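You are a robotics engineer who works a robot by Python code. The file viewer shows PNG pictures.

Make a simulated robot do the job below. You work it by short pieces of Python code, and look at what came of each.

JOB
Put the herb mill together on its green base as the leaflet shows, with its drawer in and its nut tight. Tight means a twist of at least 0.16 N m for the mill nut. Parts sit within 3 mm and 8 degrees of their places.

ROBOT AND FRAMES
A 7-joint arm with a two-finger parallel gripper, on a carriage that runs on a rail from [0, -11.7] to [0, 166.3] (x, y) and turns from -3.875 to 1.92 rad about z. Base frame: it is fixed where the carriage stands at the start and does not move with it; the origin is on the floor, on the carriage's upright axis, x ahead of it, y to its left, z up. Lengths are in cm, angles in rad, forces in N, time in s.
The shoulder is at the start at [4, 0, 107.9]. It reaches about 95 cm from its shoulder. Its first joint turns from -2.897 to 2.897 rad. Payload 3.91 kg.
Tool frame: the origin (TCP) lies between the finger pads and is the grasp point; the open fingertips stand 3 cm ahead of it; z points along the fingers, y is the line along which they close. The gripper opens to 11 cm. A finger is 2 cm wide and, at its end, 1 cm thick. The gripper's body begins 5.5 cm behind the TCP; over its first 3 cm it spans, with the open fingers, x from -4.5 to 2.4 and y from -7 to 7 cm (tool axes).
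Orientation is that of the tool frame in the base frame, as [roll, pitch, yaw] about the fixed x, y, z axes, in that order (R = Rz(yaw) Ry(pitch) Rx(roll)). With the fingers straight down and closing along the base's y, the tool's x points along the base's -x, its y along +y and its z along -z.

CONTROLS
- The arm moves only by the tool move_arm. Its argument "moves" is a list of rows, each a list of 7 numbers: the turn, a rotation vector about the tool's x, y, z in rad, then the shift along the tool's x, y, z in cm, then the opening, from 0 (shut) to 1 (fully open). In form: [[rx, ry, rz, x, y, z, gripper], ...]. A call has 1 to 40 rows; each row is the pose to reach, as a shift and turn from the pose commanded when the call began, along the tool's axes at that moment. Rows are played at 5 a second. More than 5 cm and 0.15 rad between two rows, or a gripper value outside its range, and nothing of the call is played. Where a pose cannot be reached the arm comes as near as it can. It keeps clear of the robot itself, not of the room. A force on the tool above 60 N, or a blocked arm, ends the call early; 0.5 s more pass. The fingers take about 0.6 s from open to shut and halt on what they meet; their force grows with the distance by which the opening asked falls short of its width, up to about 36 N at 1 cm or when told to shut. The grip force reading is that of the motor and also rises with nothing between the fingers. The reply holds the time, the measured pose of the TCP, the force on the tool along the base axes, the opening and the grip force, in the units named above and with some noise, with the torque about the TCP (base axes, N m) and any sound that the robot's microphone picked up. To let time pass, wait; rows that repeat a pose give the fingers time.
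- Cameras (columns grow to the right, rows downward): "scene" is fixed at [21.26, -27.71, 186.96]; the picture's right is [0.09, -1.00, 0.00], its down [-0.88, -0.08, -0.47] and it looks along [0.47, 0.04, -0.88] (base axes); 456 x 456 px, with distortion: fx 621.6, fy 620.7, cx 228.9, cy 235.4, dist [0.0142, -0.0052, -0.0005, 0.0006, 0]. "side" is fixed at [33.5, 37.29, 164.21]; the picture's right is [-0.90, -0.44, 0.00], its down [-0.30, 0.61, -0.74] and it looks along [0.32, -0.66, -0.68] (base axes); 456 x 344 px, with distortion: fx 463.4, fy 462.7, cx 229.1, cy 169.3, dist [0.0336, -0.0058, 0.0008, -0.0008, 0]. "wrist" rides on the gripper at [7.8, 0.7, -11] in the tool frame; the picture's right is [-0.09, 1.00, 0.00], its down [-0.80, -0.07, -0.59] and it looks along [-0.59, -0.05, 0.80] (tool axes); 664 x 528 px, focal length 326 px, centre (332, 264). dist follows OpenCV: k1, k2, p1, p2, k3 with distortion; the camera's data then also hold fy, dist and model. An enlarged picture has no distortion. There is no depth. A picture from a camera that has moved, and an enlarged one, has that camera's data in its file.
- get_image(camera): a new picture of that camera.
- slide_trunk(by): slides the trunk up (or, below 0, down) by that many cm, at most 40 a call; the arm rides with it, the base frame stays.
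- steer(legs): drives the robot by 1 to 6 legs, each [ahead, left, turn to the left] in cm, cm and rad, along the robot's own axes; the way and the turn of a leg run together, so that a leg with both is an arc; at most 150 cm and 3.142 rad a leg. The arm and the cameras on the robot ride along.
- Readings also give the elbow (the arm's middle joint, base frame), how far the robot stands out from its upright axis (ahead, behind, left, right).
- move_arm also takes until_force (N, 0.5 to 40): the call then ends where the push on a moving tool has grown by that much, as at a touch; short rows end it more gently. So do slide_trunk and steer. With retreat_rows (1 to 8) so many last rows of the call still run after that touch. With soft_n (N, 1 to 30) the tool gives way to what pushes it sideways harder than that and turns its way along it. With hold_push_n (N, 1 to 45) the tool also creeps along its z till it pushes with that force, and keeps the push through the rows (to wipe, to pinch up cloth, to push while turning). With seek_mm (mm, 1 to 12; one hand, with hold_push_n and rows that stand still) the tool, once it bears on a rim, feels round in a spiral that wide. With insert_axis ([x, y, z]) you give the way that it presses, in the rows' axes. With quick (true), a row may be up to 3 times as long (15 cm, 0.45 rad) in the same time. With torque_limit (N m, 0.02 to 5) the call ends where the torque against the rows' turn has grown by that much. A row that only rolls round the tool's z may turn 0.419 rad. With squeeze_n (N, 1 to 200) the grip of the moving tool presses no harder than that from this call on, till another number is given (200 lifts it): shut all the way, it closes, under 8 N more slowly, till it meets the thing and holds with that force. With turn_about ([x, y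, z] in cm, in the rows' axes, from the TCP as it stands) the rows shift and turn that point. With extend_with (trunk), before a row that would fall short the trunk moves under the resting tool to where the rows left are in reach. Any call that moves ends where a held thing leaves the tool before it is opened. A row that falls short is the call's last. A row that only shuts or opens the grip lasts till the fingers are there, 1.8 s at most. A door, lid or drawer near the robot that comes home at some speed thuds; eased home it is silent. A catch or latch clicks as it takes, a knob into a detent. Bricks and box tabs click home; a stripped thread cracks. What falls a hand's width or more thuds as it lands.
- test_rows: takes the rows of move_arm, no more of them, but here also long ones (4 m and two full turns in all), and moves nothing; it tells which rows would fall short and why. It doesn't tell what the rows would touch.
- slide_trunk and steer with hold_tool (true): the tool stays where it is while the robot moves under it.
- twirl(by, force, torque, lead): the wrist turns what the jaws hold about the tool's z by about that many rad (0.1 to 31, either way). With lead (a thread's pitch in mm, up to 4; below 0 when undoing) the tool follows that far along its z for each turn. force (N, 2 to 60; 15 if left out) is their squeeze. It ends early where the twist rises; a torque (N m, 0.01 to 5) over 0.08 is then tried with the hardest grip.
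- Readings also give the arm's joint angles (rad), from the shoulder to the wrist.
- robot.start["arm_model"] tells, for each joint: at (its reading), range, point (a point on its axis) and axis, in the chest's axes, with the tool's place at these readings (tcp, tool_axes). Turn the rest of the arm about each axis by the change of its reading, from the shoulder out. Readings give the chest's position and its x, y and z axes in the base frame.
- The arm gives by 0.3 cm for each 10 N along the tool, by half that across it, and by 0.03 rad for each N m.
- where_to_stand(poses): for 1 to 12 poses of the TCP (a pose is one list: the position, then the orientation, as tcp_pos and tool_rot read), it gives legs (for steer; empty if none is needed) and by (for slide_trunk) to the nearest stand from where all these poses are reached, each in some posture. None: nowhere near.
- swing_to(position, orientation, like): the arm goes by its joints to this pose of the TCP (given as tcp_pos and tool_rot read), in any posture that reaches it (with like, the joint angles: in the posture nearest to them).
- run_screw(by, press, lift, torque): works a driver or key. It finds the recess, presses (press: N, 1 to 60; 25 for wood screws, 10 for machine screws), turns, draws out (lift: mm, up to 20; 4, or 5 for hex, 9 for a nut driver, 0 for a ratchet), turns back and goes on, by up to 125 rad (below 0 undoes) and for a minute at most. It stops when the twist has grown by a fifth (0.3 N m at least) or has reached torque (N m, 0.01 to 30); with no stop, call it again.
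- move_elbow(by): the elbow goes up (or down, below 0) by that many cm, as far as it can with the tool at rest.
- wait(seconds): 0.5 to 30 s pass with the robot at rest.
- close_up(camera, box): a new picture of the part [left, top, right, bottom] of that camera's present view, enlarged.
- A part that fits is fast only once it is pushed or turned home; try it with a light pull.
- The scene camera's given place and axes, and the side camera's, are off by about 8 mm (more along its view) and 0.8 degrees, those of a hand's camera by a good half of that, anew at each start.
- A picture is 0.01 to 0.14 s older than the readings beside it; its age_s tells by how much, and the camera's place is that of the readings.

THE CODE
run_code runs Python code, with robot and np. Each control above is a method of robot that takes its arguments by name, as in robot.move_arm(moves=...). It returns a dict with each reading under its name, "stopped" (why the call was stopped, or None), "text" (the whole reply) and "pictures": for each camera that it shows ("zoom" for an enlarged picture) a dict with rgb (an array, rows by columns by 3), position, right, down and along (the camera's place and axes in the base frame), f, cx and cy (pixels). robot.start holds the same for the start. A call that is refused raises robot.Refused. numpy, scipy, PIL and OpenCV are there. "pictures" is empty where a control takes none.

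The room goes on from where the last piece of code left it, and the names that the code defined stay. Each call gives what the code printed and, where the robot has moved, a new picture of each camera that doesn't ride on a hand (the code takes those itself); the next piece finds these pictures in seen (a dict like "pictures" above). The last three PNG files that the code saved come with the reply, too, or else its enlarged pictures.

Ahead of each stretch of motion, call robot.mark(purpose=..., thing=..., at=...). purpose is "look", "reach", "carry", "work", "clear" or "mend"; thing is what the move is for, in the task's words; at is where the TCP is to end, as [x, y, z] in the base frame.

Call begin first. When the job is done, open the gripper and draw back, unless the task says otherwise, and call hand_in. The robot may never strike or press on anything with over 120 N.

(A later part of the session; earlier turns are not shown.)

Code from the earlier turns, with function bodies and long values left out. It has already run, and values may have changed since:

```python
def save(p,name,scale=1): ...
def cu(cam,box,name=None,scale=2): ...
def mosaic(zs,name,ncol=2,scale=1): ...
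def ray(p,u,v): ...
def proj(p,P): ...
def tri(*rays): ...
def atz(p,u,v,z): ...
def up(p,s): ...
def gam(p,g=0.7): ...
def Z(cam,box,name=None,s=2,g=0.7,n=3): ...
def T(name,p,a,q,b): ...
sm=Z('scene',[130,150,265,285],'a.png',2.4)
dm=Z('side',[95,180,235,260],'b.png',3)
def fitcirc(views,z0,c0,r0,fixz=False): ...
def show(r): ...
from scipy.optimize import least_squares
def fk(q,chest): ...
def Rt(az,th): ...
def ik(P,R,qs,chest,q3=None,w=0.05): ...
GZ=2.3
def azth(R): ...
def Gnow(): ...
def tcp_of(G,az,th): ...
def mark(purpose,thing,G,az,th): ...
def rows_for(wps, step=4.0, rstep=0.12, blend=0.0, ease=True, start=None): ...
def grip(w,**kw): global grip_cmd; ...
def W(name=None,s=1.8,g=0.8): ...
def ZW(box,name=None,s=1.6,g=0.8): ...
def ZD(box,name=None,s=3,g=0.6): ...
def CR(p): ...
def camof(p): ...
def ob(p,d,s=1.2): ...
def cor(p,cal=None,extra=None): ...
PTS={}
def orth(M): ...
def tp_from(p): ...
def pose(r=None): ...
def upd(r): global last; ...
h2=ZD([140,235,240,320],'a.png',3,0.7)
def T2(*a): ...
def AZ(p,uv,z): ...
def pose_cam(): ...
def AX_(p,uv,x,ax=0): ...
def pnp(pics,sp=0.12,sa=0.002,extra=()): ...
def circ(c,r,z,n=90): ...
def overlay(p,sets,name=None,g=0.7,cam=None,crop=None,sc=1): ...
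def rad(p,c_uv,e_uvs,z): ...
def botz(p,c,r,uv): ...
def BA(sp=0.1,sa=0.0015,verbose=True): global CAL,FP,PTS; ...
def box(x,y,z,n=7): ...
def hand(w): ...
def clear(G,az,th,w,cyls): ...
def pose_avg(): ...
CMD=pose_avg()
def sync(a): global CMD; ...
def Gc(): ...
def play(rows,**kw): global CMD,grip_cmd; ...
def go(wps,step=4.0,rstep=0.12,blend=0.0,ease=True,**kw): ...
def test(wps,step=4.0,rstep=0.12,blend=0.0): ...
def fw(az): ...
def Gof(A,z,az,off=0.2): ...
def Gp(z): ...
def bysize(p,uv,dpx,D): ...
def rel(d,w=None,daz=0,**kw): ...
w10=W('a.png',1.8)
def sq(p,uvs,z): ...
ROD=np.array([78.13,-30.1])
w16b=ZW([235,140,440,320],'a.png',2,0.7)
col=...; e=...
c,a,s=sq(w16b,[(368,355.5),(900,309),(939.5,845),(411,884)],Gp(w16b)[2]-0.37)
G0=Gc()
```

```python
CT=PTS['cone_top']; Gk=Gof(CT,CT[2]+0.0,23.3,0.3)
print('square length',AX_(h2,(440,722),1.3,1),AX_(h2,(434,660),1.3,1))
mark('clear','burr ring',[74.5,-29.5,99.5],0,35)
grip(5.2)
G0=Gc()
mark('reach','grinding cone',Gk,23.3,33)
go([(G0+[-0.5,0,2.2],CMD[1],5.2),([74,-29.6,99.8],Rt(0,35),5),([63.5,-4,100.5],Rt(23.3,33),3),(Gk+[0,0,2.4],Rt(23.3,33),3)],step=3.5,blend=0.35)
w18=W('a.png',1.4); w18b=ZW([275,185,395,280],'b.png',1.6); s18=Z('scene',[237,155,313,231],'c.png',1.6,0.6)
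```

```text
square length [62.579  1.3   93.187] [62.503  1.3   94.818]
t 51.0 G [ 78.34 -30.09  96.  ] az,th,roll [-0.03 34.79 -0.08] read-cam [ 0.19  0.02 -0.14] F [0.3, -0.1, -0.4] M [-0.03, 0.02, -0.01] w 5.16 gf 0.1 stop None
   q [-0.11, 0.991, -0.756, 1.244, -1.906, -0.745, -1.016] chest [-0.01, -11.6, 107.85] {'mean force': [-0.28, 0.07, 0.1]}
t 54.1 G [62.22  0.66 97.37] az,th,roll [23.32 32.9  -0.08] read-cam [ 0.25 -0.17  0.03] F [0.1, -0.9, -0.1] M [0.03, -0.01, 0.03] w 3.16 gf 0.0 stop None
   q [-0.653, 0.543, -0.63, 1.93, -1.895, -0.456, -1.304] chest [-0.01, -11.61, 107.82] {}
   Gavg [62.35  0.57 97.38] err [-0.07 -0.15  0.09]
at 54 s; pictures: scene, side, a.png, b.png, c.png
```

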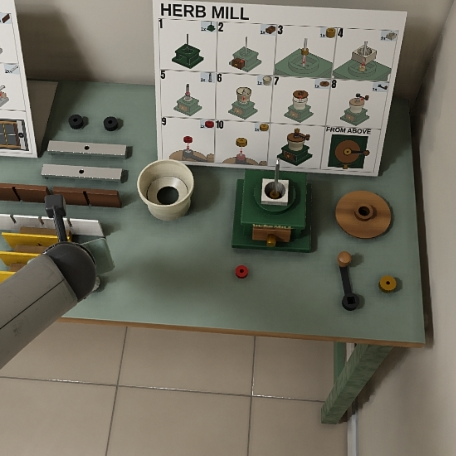

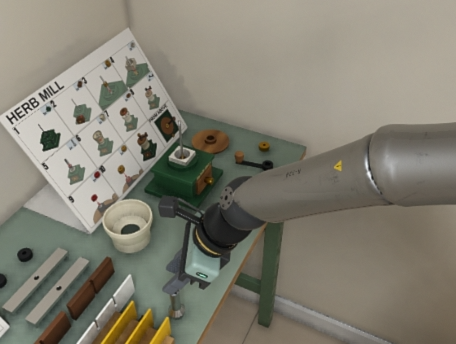

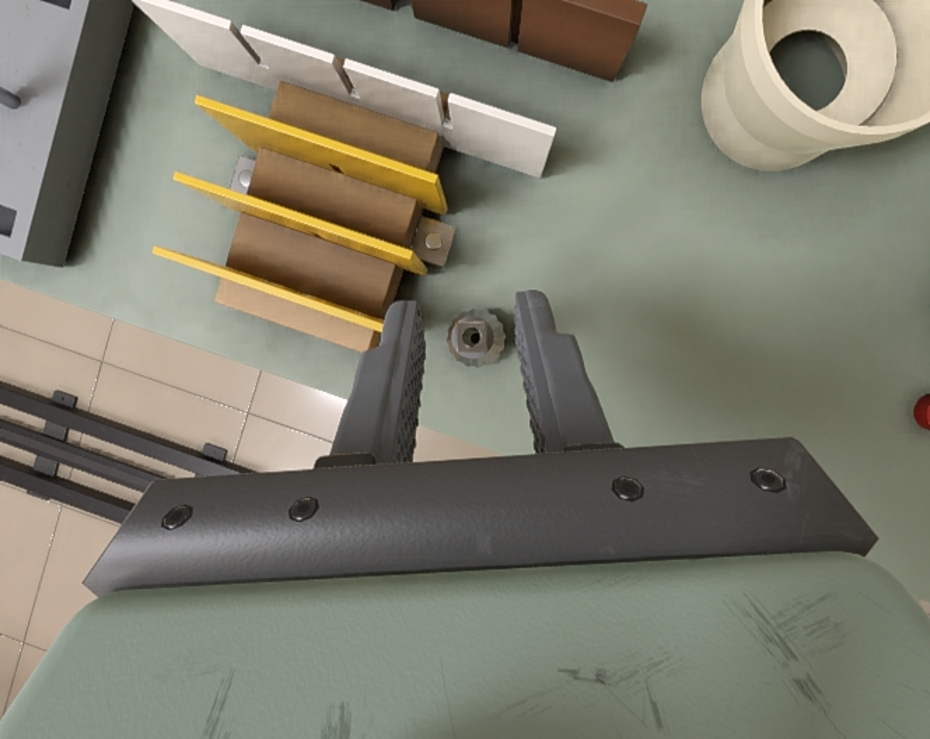

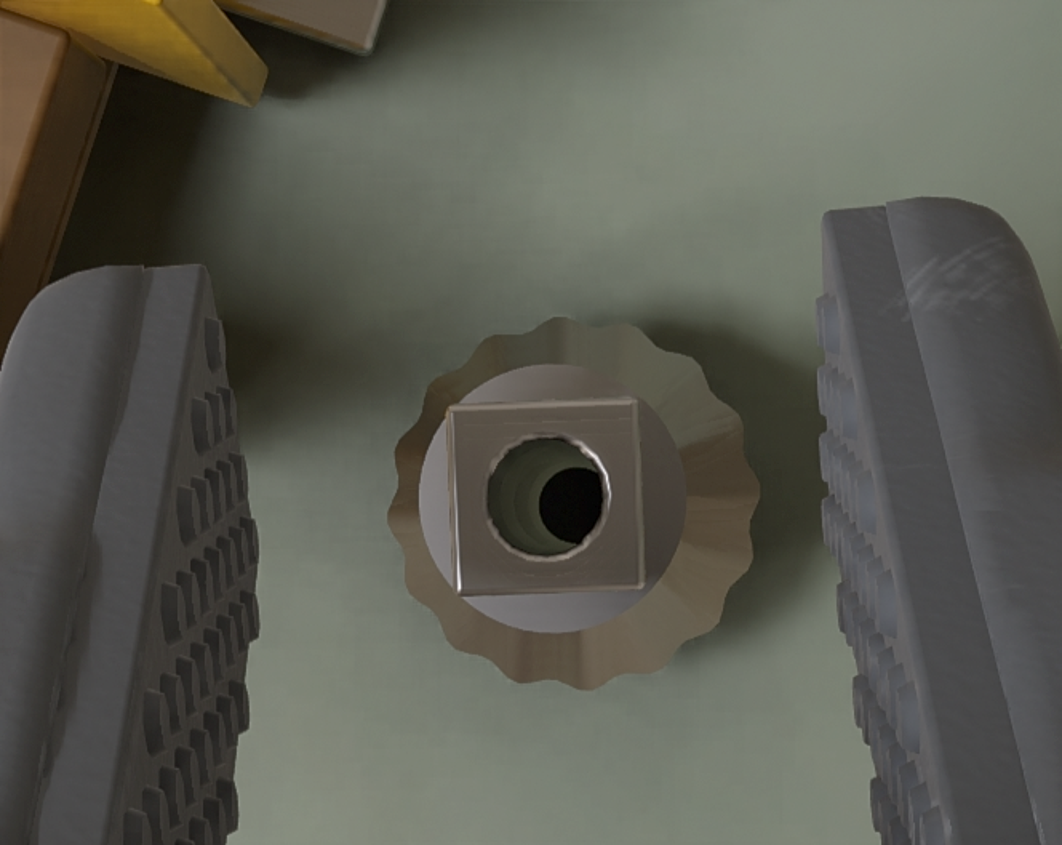

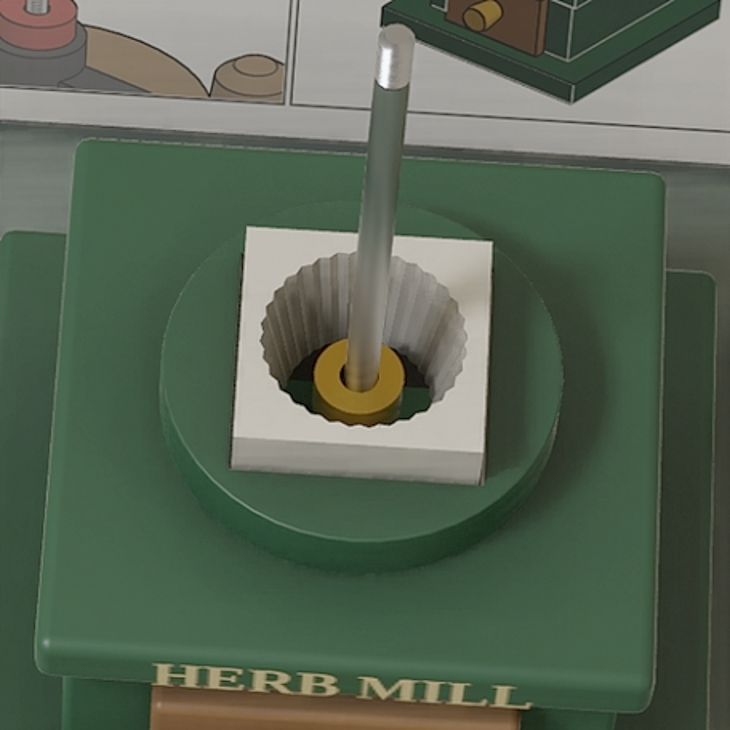

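```python
c,a,s=sq(w18b,[(446,405),(637,397),(645,588),(455,596)],CT[2]); print(c,a,s)
ob(w18b,dict(cone_top=(546,496.5)),1.5)
d=Gof(c,CT[2]-0.1,a,0.25)-Gp(w18b); print(d)
assert np.abs(d[:2]).max()<0.4
rel(d,2.3,daz=a-azth(w18b['tp'][1])[0],step=1.2)
w19b=ZW([275,185,395,280],'b.png',1.6)
```

```text
[62.069  0.602 94.89 ] 21.295274165811826 1.1829288535856703
[ 0.08   0.034 -2.576]
t 55.2 G [62.36  0.68 94.71] az,th,roll [21.26 32.93 -0.09] read-cam [ 0.08 -0.01 -0.11] F [-0.2, -0.2, 0.6] M [0.02, 0.04, -0.03] w 2.24 gf 0.1 stop None
   q [-0.62, 0.578, -0.574, 1.946, -1.787, -0.398, -1.375] chest [-0.0, -11.6, 107.82] {}
   Gavg [62.4   0.68 94.65] err [-0.1  -0.08 -0.06]
at 55 s; pictures: scene, side, b.png
```

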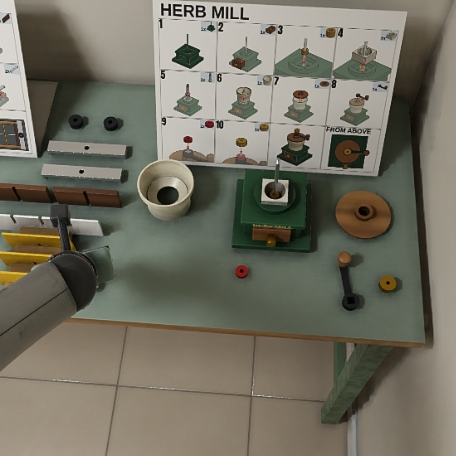

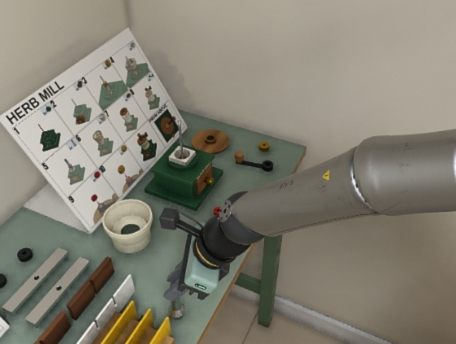

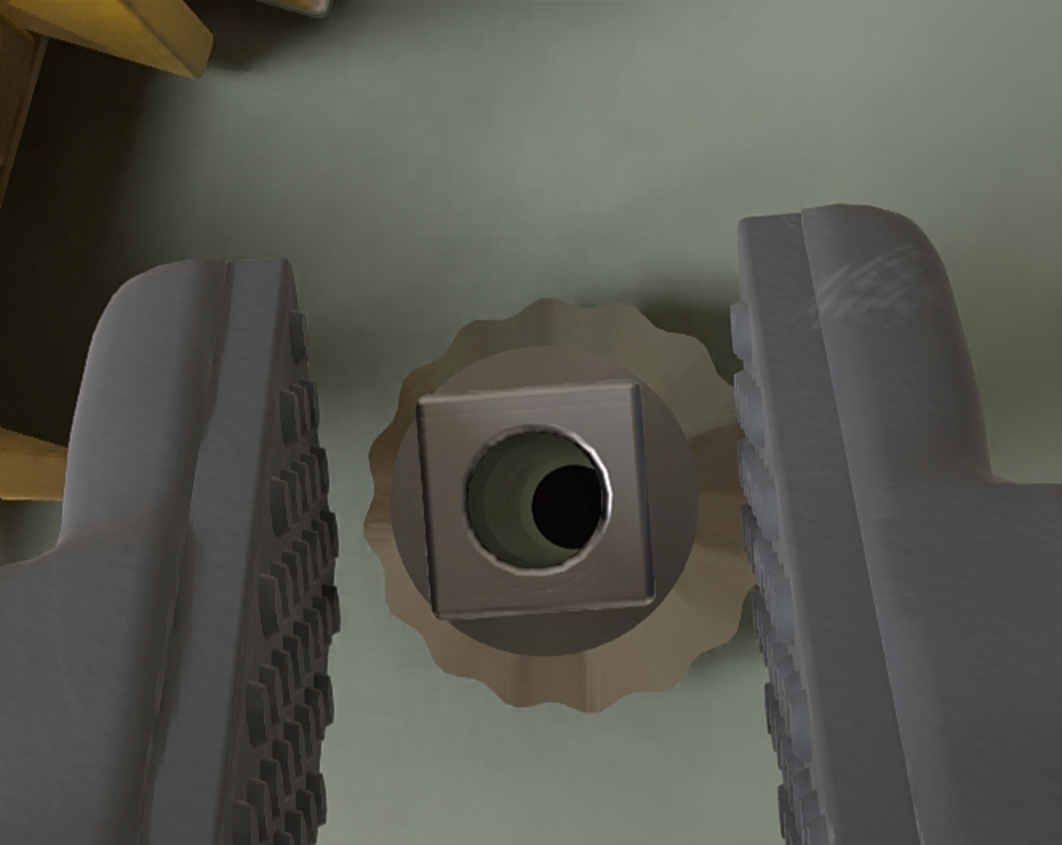

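```python
grip(0,squeeze_n=200)
G0=Gc(); Gt=Gof(ROD,114.6,0,0.25)+[-0.15,0,0]
wps=[(G0+[0,0,8],CMD[1],None),([70,-16,114],Rt(8,33),None),([76.5,-28,115.6],Rt(0,33),None),(Gt,Rt(0,33),None)]
test(wps,blend=0.6)
mark('carry','grinding cone',Gof(ROD,103.1,0,0.25),0,33)
go(wps,step=3.2,blend=0.6)
w20b=ZW([282,195,392,282],'b.png',1.8); h20=ZD([145,95,221,152],'c.png',2.2,0.6)
```

```text
t 55.8 G [62.36  0.67 94.71] az,th,roll [21.25 32.93 -0.09] read-cam [ 0.08 -0.01 -0.11] F [-0.2, 0.3, 0.9] M [0.02, -0.01, -0.01] w 1.18 gf 36.0 stop None
   q [-0.62, 0.578, -0.574, 1.946, -1.787, -0.398, -1.375] chest [-0.01, -11.6, 107.82] {'mean force': [0.14, -0.11, 0.34]}
every row is in reach
t 59.5 G [ 78.18 -30.12 114.49] az,th,roll [ 0.18 32.9   0.09] read-cam [ 0.13 -0.11  0.06] F [0.4, 0.3, -1.2] M [0.02, 0.02, -0.01] w 1.18 gf 35.8 stop None
   q [-0.08, 0.873, -0.892, 0.923, -2.157, -1.108, -0.674] chest [-0.0, -11.59, 107.82] {}
   Gavg [ 78.24 -30.17 114.52] err [ 0.01 -0.07 -0.08]
at 59 s; pictures: scene, side, b.png, c.png
```

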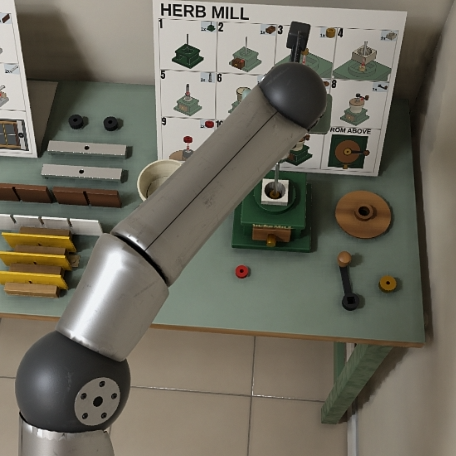

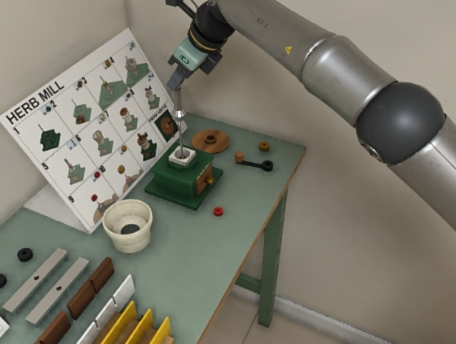

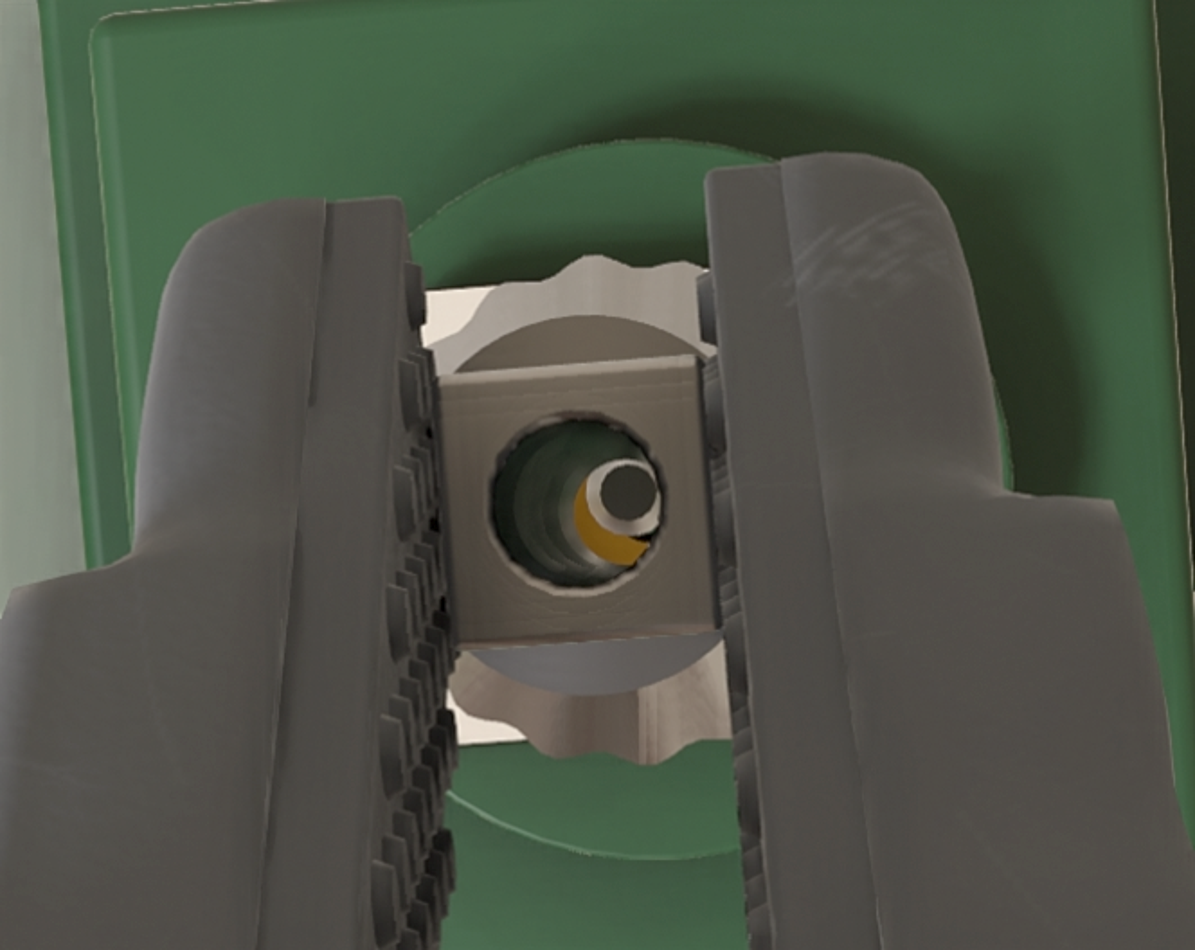

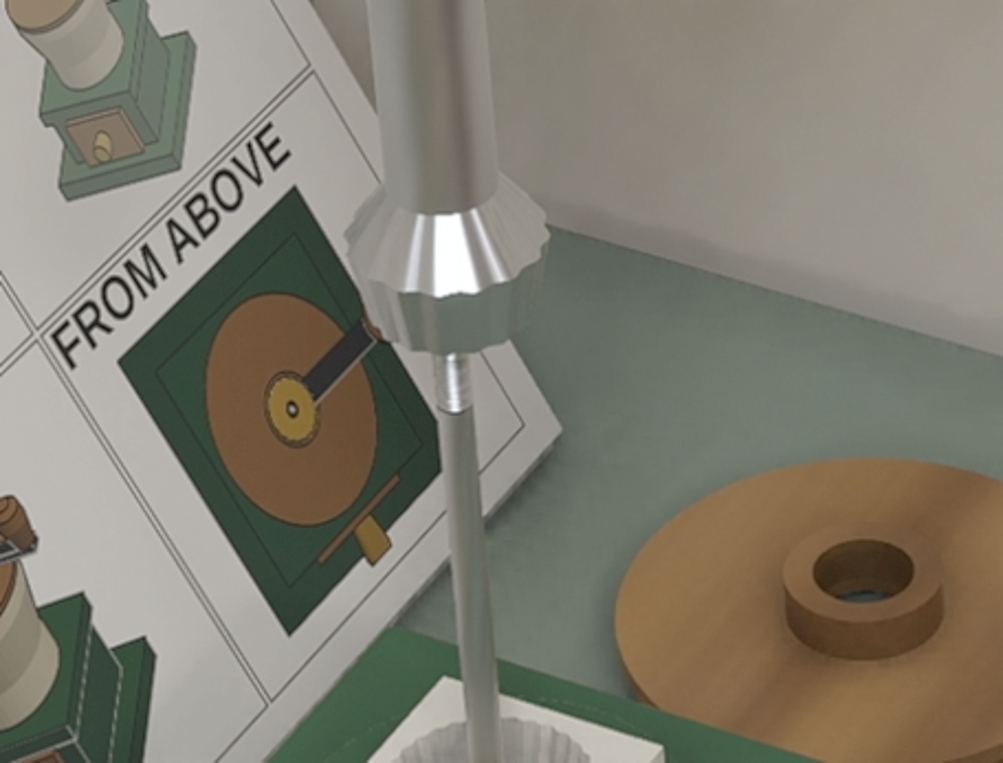

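```python
d=AZ(w20b,(628,492),105.03)-AZ(w20b,(627,513),Gp(w20b)[2]-8.7); print(d)
rel([d[0],d[1],-0.35],step=0.2)
w21b=ZW([282,195,392,282],'b.png',1.8)
```

```text
[ 0.153 -0.    -0.763]
t 60.4 G [ 78.25 -30.18 114.31] az,th,roll [ 0.11 32.92 -0.02] read-cam [ 0.04 -0.    0.03] F [1.1, -0.4, -1.2] M [-0.02, 0.0, 0.0] w 1.18 gf 36.4 stop None
   q [-0.079, 0.876, -0.89, 0.923, -2.155, -1.105, -0.675] chest [-0.01, -11.6, 107.82] {}
   Gavg [ 78.27 -30.19 114.33] err [-0.11 -0.09  0.08]
at 60 s; pictures: scene, side, b.png
```

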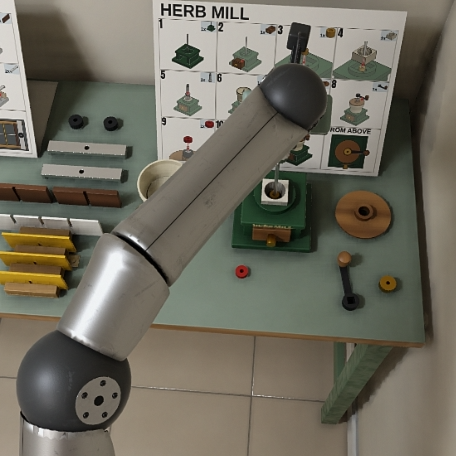

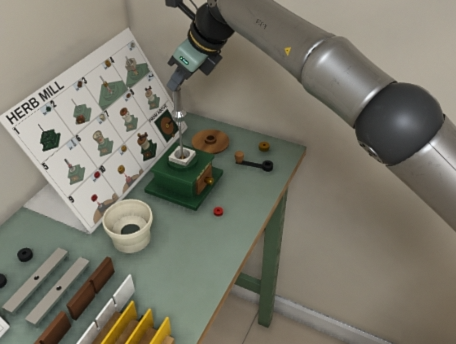

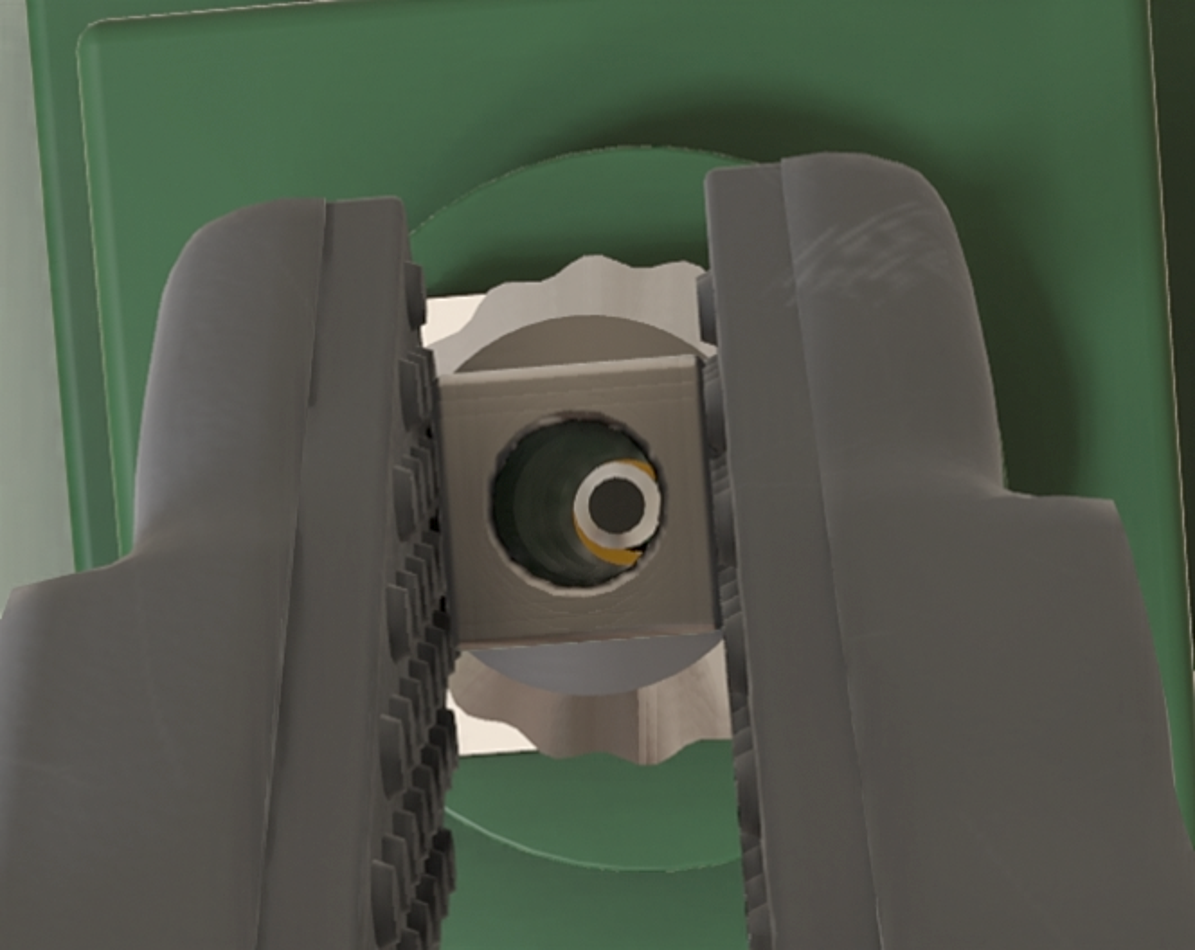

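```python
G0=Gc()
go([(G0+[0.05,0.06,-0.4],CMD[1],None),(G0+[0.05,0.06,-11.4],CMD[1],None)],step=0.5,until_force=5,soft_n=3)
w22b=ZW([255,170,420,305],'b.png',1.6); h22=ZD([140,100,230,177],'c.png',2.4,0.6)
```

```text
t 66.0 G [ 78.28 -30.19 103.18] az,th,roll [ 0.09 33.11  0.1 ] read-cam [ 0.11  0.18 -0.  ] F [0.7, 0.3, 1.0] M [0.03, -0.01, -0.02] w 1.18 gf 35.7 stop stopped in row 24: the force on the tool changed by as much as was asked; the commanded pose now lies on the row's line, as far along as the tool got
   q [-0.113, 0.93, -0.813, 1.145, -2.058, -0.881, -0.85] chest [-0.01, -11.6, 107.81] {'stopped in row 24': "the force on the tool changed by as much as was asked; the commanded pose now lies on the row's line, as far along as the tool got"}
at 66 s; pictures: scene, side, b.png, c.png
```

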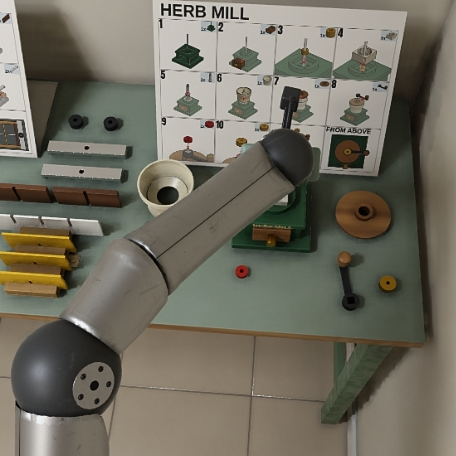

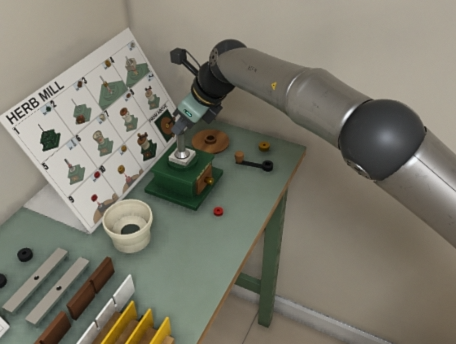

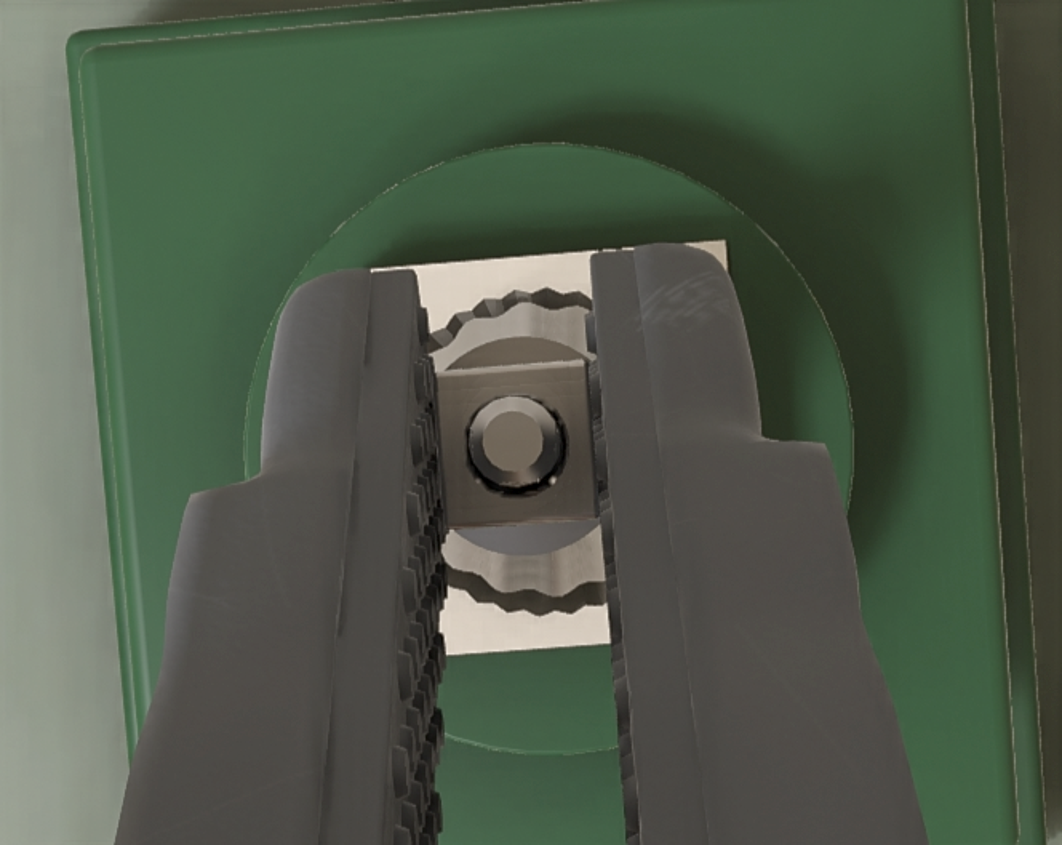

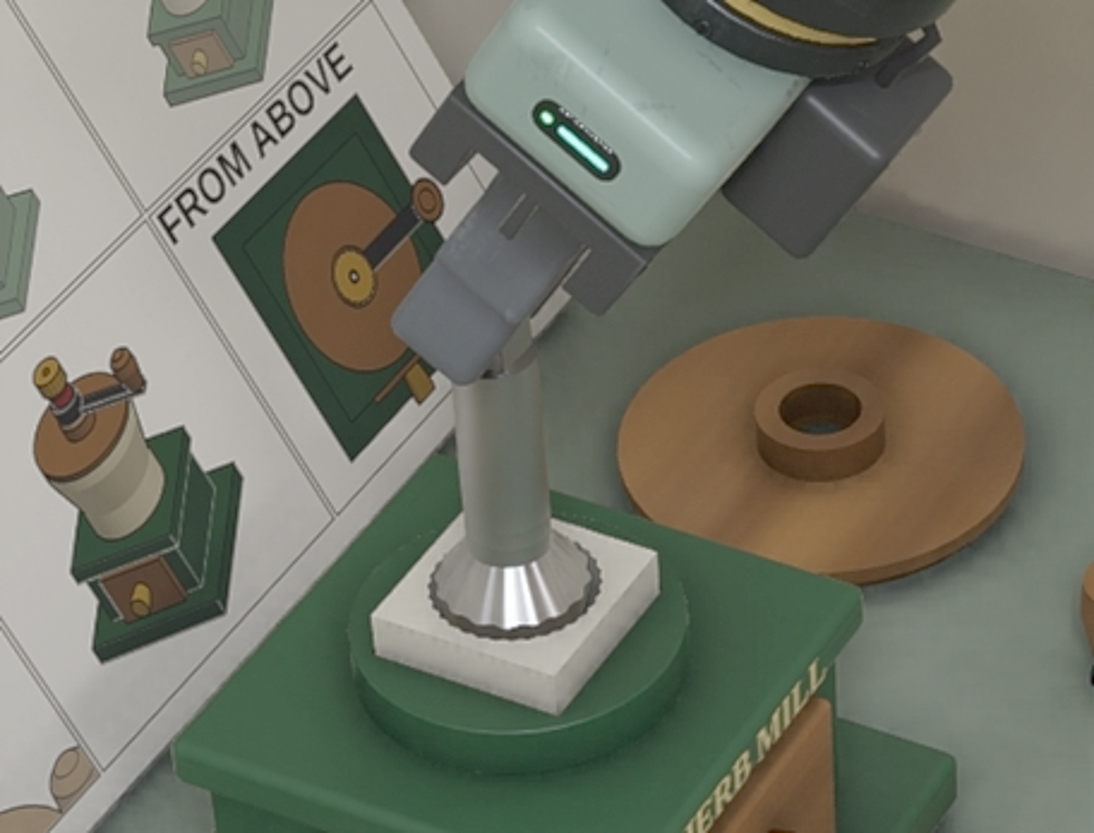

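```python
HC,e=fitcirc([(cor(sm),[(59,275),(305,73),(517,262),(270,460)]),(cor(dm),[(71,520),(350,316),(557,470),(270,672)]),(cor(w10),[(149,442),(243,346),(336,442),(243,537)])],93,(80,-10),5); print(HC,e)
Gh=Gof(HC,HC[3]+0.15,0,0.2)
mark('clear','grinding cone',[77,-30,107.5],0,33)
grip(2.6)
G0=Gc()
mark('reach','hopper',Gh,0,35)
go([(G0+[-1.2,0,4.2],CMD[1],3.0),([77.5,-22,107],Rt(0,35),9),(Gh+[0,-0.5,6],Rt(0,35),11),(Gh+[0,0,2.2],Rt(0,35),11)],step=3.2,blend=0.35)
w23=W('a.png',2); h23=ZD([145,110,221,167],'c.png',2.4,0.6)
```

```text
[ 80.125 -10.697   5.015  92.86 ] 0.06416736764851816
t 66.6 G [ 78.29 -30.18 103.17] az,th,roll [ 0.09 33.07  0.11] read-cam [0.11 0.17 0.01] F [-0.4, 0.2, -0.3] M [0.0, -0.02, 0.01] w 2.57 gf 0.1 stop None
   q [-0.113, 0.93, -0.813, 1.145, -2.058, -0.881, -0.85] chest [-0.01, -11.6, 107.82] {'mean force': [-0.16, -0.21, -0.31]}
t 69.2 G [ 80.24 -10.75  95.29] az,th,roll [-0.01 35.02 -0.07] read-cam [ 0.12 -0.01 -0.15] F [0.1, 0.3, 0.8] M [-0.02, 0.04, -0.02] w 10.89 gf 0.1 stop None
   q [-0.443, 0.99, -0.785, 1.299, -2.016, -0.604, -0.686] chest [-0.0, -11.6, 107.82] {}
   Gavg [ 80.31 -10.75  95.21] err [-0.02 -0.05  0.  ]
at 69 s; pictures: scene, side, a.png, c.png
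```

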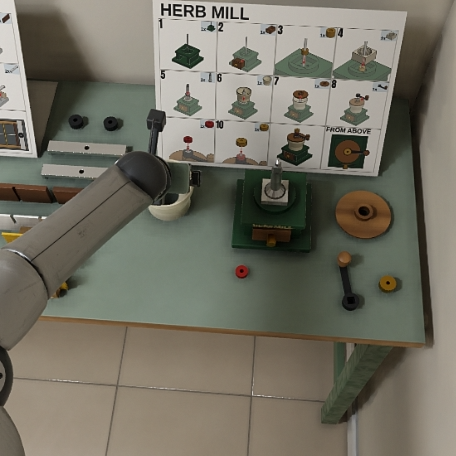

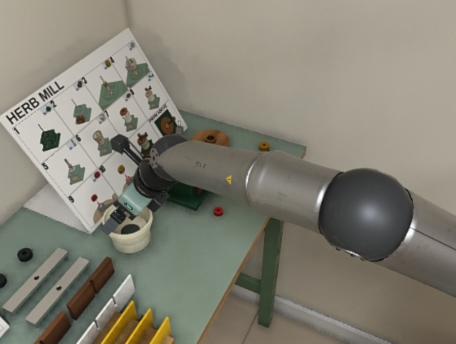

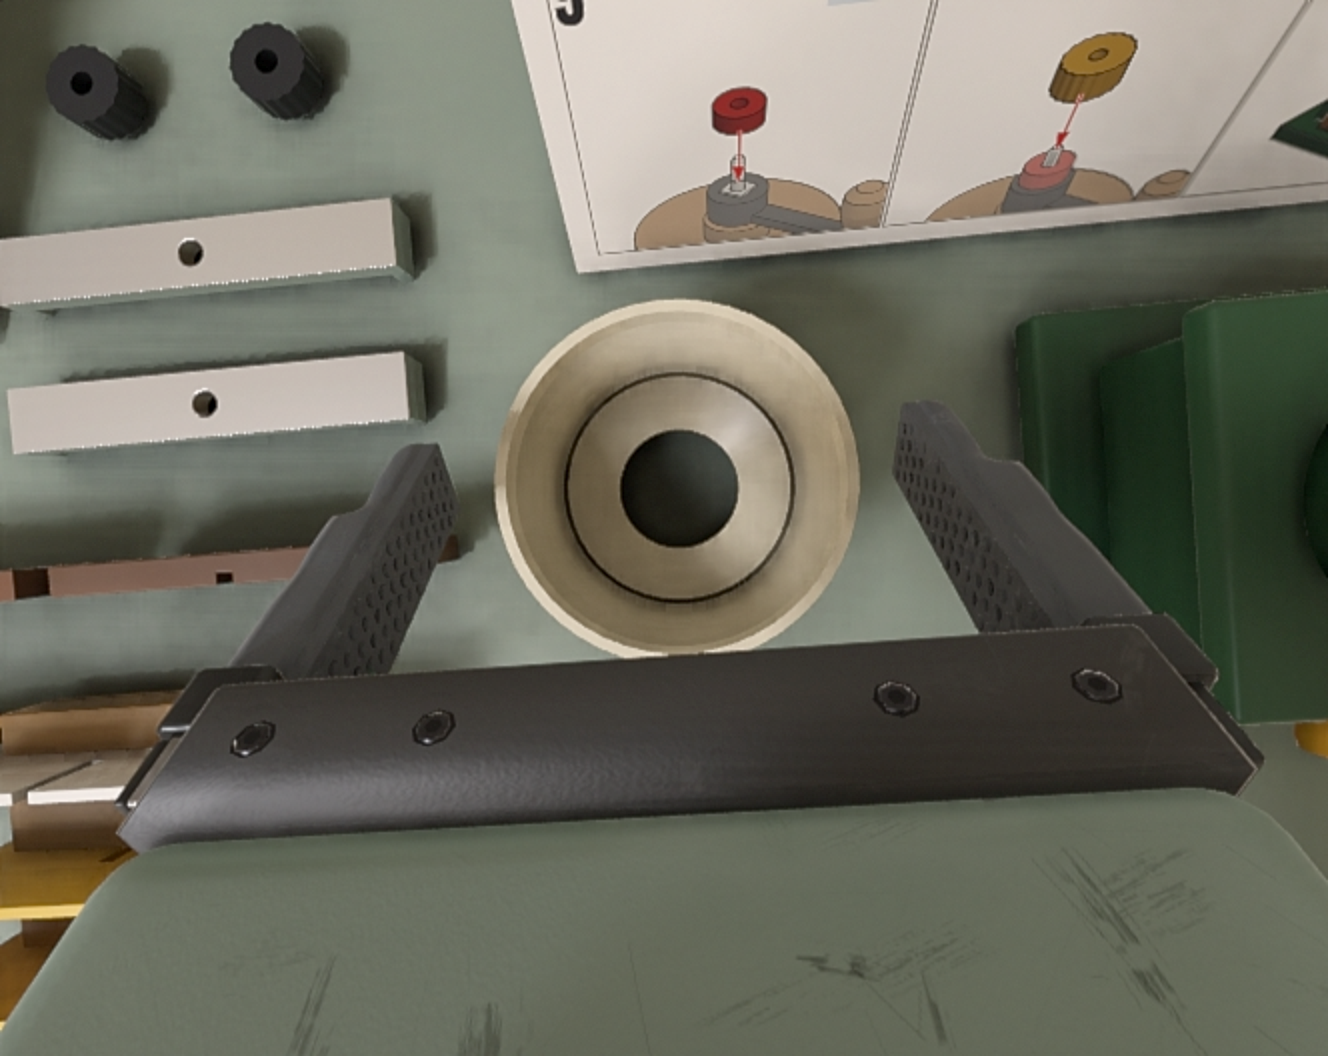

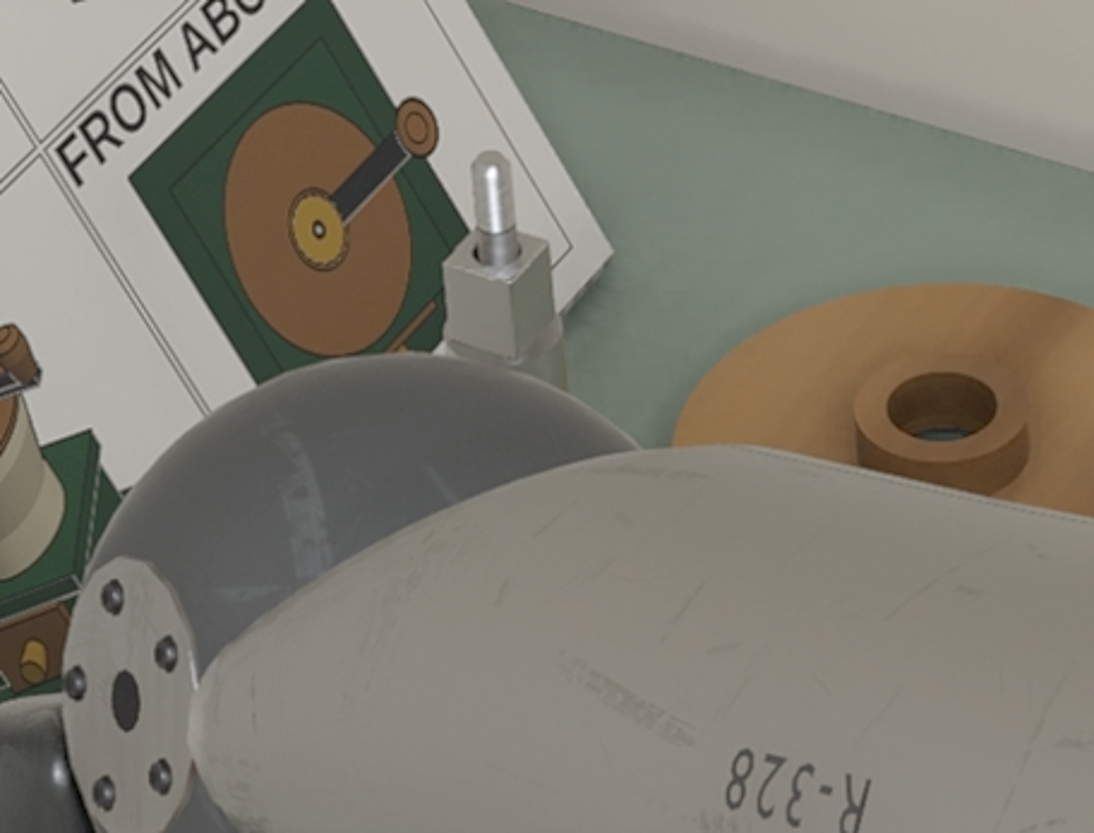

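```python
from scipy.ndimage import map_coordinates, gaussian_filter1d
def edgefit(p,c,r,z,angs=None,span=0.25,sign=0,chan=None,it=2):
    q=cor(p); im=np.asarray(p['rgb']).astype(float); im=im.mean(2) if chan is None else im@np.array(chan,float)
    angs=np.radians(np.arange(0,360,5) if angs is None else np.array(angs)); x=np.array([c[0],c[1],r])
    for k in range(it):
        P=[]
        for a in angs:
            rr=x[2]+np.linspace(-span,span,81)/(1+k); S=np.stack([x[0]+rr*np.cos(a),x[1]+rr*np.sin(a),0*rr+z],1); uv=proj(q,S)
            g=gaussian_filter1d(map_coordinates(im,[uv[:,1],uv[:,0]],order=1),2,order=1); g=np.abs(g) if sign==0 else sign*g
            P.append(S[np.argmax(g),:2])
        P=np.array(P); s=least_squares(lambda x:np.hypot(*(P-x[:2]).T)-x[2],x,loss='cauchy',f_scale=0.015); x=s.x
    return x,round(float(np.median(np.abs(s.fun))),3)
h,e=edgefit(w23,HC,5.0,HC[3],np.arange(-160,161,5),sign=-1); print(h,e,edgefit(w23,HC,1.95,88.5,sign=1))
d=Gof(h,HC[3]+0.1,0,0.2)-Gp(w23); print(d); assert np.abs(d[:2]).max()<0.35
rel(d,step=1.1)
grip(0,squeeze_n=25)
w24=W('a.png',2)
```

```text
[ 80.157 -10.751   4.992] 0.007 (array([ 80.164, -10.735,   2.017]), 0.006)
[ 0.112 -0.    -2.328]
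t 70.3 G [ 80.36 -10.62  92.88] az,th,roll [ 0.01 35.06 -0.13] read-cam [ 0.2  -0.07 -0.06] F [-0.5, -0.2, 0.7] M [0.0, 0.02, 0.0] w 10.89 gf 0.4 stop None
   q [-0.429, 1.019, -0.756, 1.297, -1.988, -0.571, -0.712] chest [-0.0, -11.6, 107.82] {}
   Gavg [ 80.45 -10.65  92.85] err [ 0.02  0.05 -0.03]
t 71.6 G [ 80.35 -10.63  92.9 ] az,th,roll [ 0.   35.08 -0.04] read-cam [ 0.21 -0.07 -0.06] F [-0.1, 0.4, 0.9] M [-0.07, -0.01, 0.02] w 9.82 gf 21.3 stop None
   q [-0.431, 1.021, -0.756, 1.297, -1.988, -0.569, -0.712] chest [-0.01, -11.6, 107.82] {'mean force': [-0.07, -0.01, -0.09]}
at 72 s; pictures: scene, side, a.png
```

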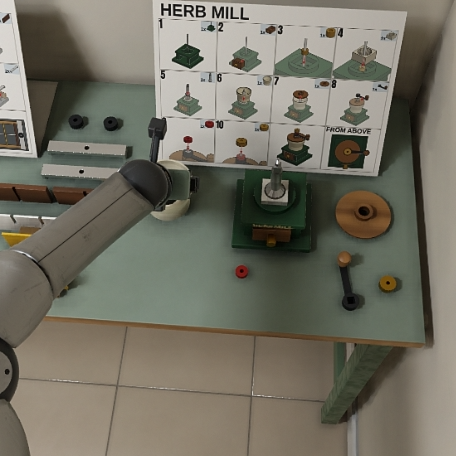

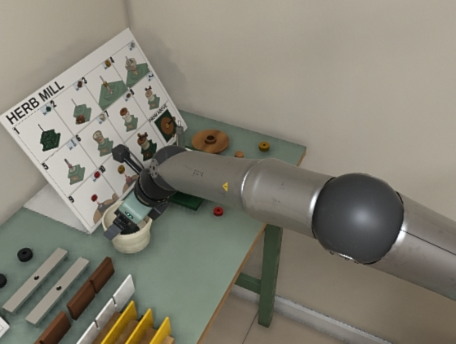

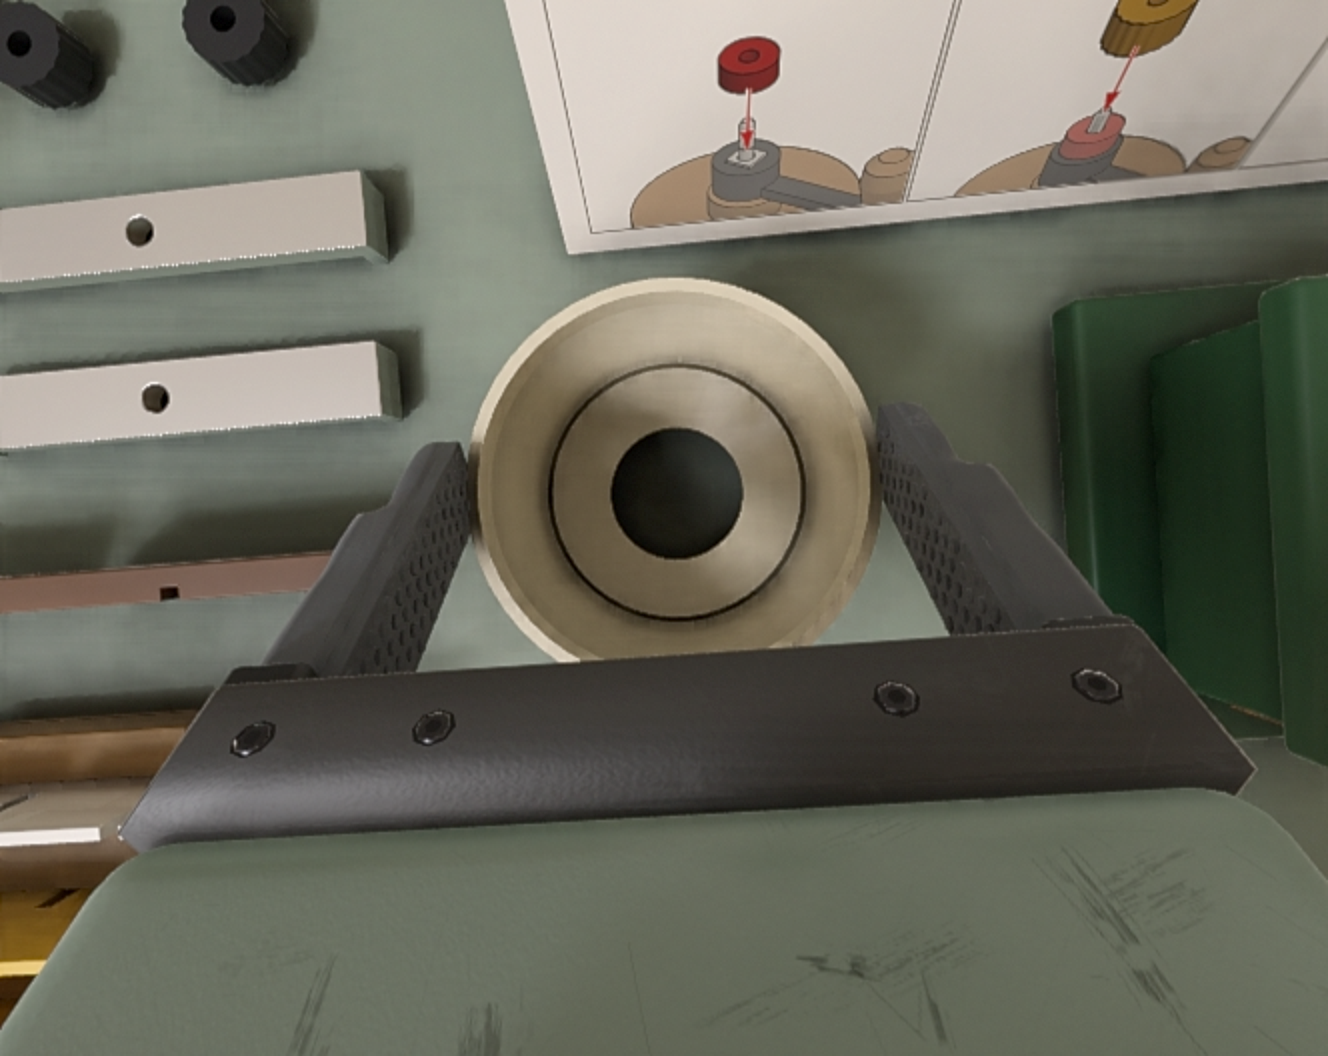

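```python
print(edgefit(w24,h,5.0,HC[3],list(range(-70,71,5))+list(range(110,145,5))+list(range(-145,-110,5)),sign=-1),edgefit(w24,h,2.0,88.5,sign=1),Gp(w24))
G0=Gc(); Gt=Gof(ROD,113.6,0,0.2)
mark('carry','hopper',Gof(ROD,100.25,0),0,35)
go([(G0+[0,0,4],CMD[1],None),([79.4,-14,110],Rt(0,35),None),([78.8,-22,114.6],Rt(0,35),None),(Gt,Rt(0,35),None)],step=3.2,blend=0.6)
pa,Ra=pose_avg(); assert np.abs((pa+Ra[:,2]*GZ-Gt)[:2]).max()<0.4
w=W(); hh,e=edgefit(w,ROD,2.0,Gp(w)[2]-4.4,span=0.4); print(hh,e); assert np.abs(hh[:2]-ROD).max()<0.4
go([(Gof(ROD,102.6,0),Rt(0,35),None)],step=2.2)
w25=W('a.png',1.5); w25b=ZW([280,195,400,290],'b.png',1.6); h25=ZD([140,100,230,177],'c.png',2.4,0.6)
```

```text
(array([ 80.032, -10.613,   4.955]), 0.007) (array([ 80.038, -10.598,   2.01 ]), 0.006) [ 80.352 -10.629  92.9  ]
t 74.5 G [ 78.38 -30.09 113.71] az,th,roll [ 0.   34.98 -0.15] read-cam [ 0.19 -0.17 -0.12] F [-0.2, 0.4, -1.6] M [0.0, -0.01, -0.01] w 9.82 gf 21.7 stop None
   q [-0.099, 0.862, -0.89, 0.99, -2.117, -1.042, -0.724] chest [-0.01, -11.59, 107.82] {}
   Gavg [ 78.48 -30.17 113.65] err [ 0.15 -0.07  0.05]
[ 78.071 -30.044   2.014] 0.011
t 76.1 G [ 78.53 -30.13 102.71] az,th,roll [-0.14 35.07 -0.06] read-cam [ 0.1  -0.08 -0.12] F [-0.7, 0.3, -1.6] M [0.0, 0.02, 0.0] w 9.82 gf 21.5 stop None
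   q [-0.117, 0.923, -0.799, 1.189, -2.009, -0.833, -0.904] chest [-0.01, -11.6, 107.82] {}
   Gavg [ 78.58 -30.17 102.65] err [ 0.25 -0.07  0.05]
at 76 s; pictures: scene, side, a.png, b.png, c.png
```

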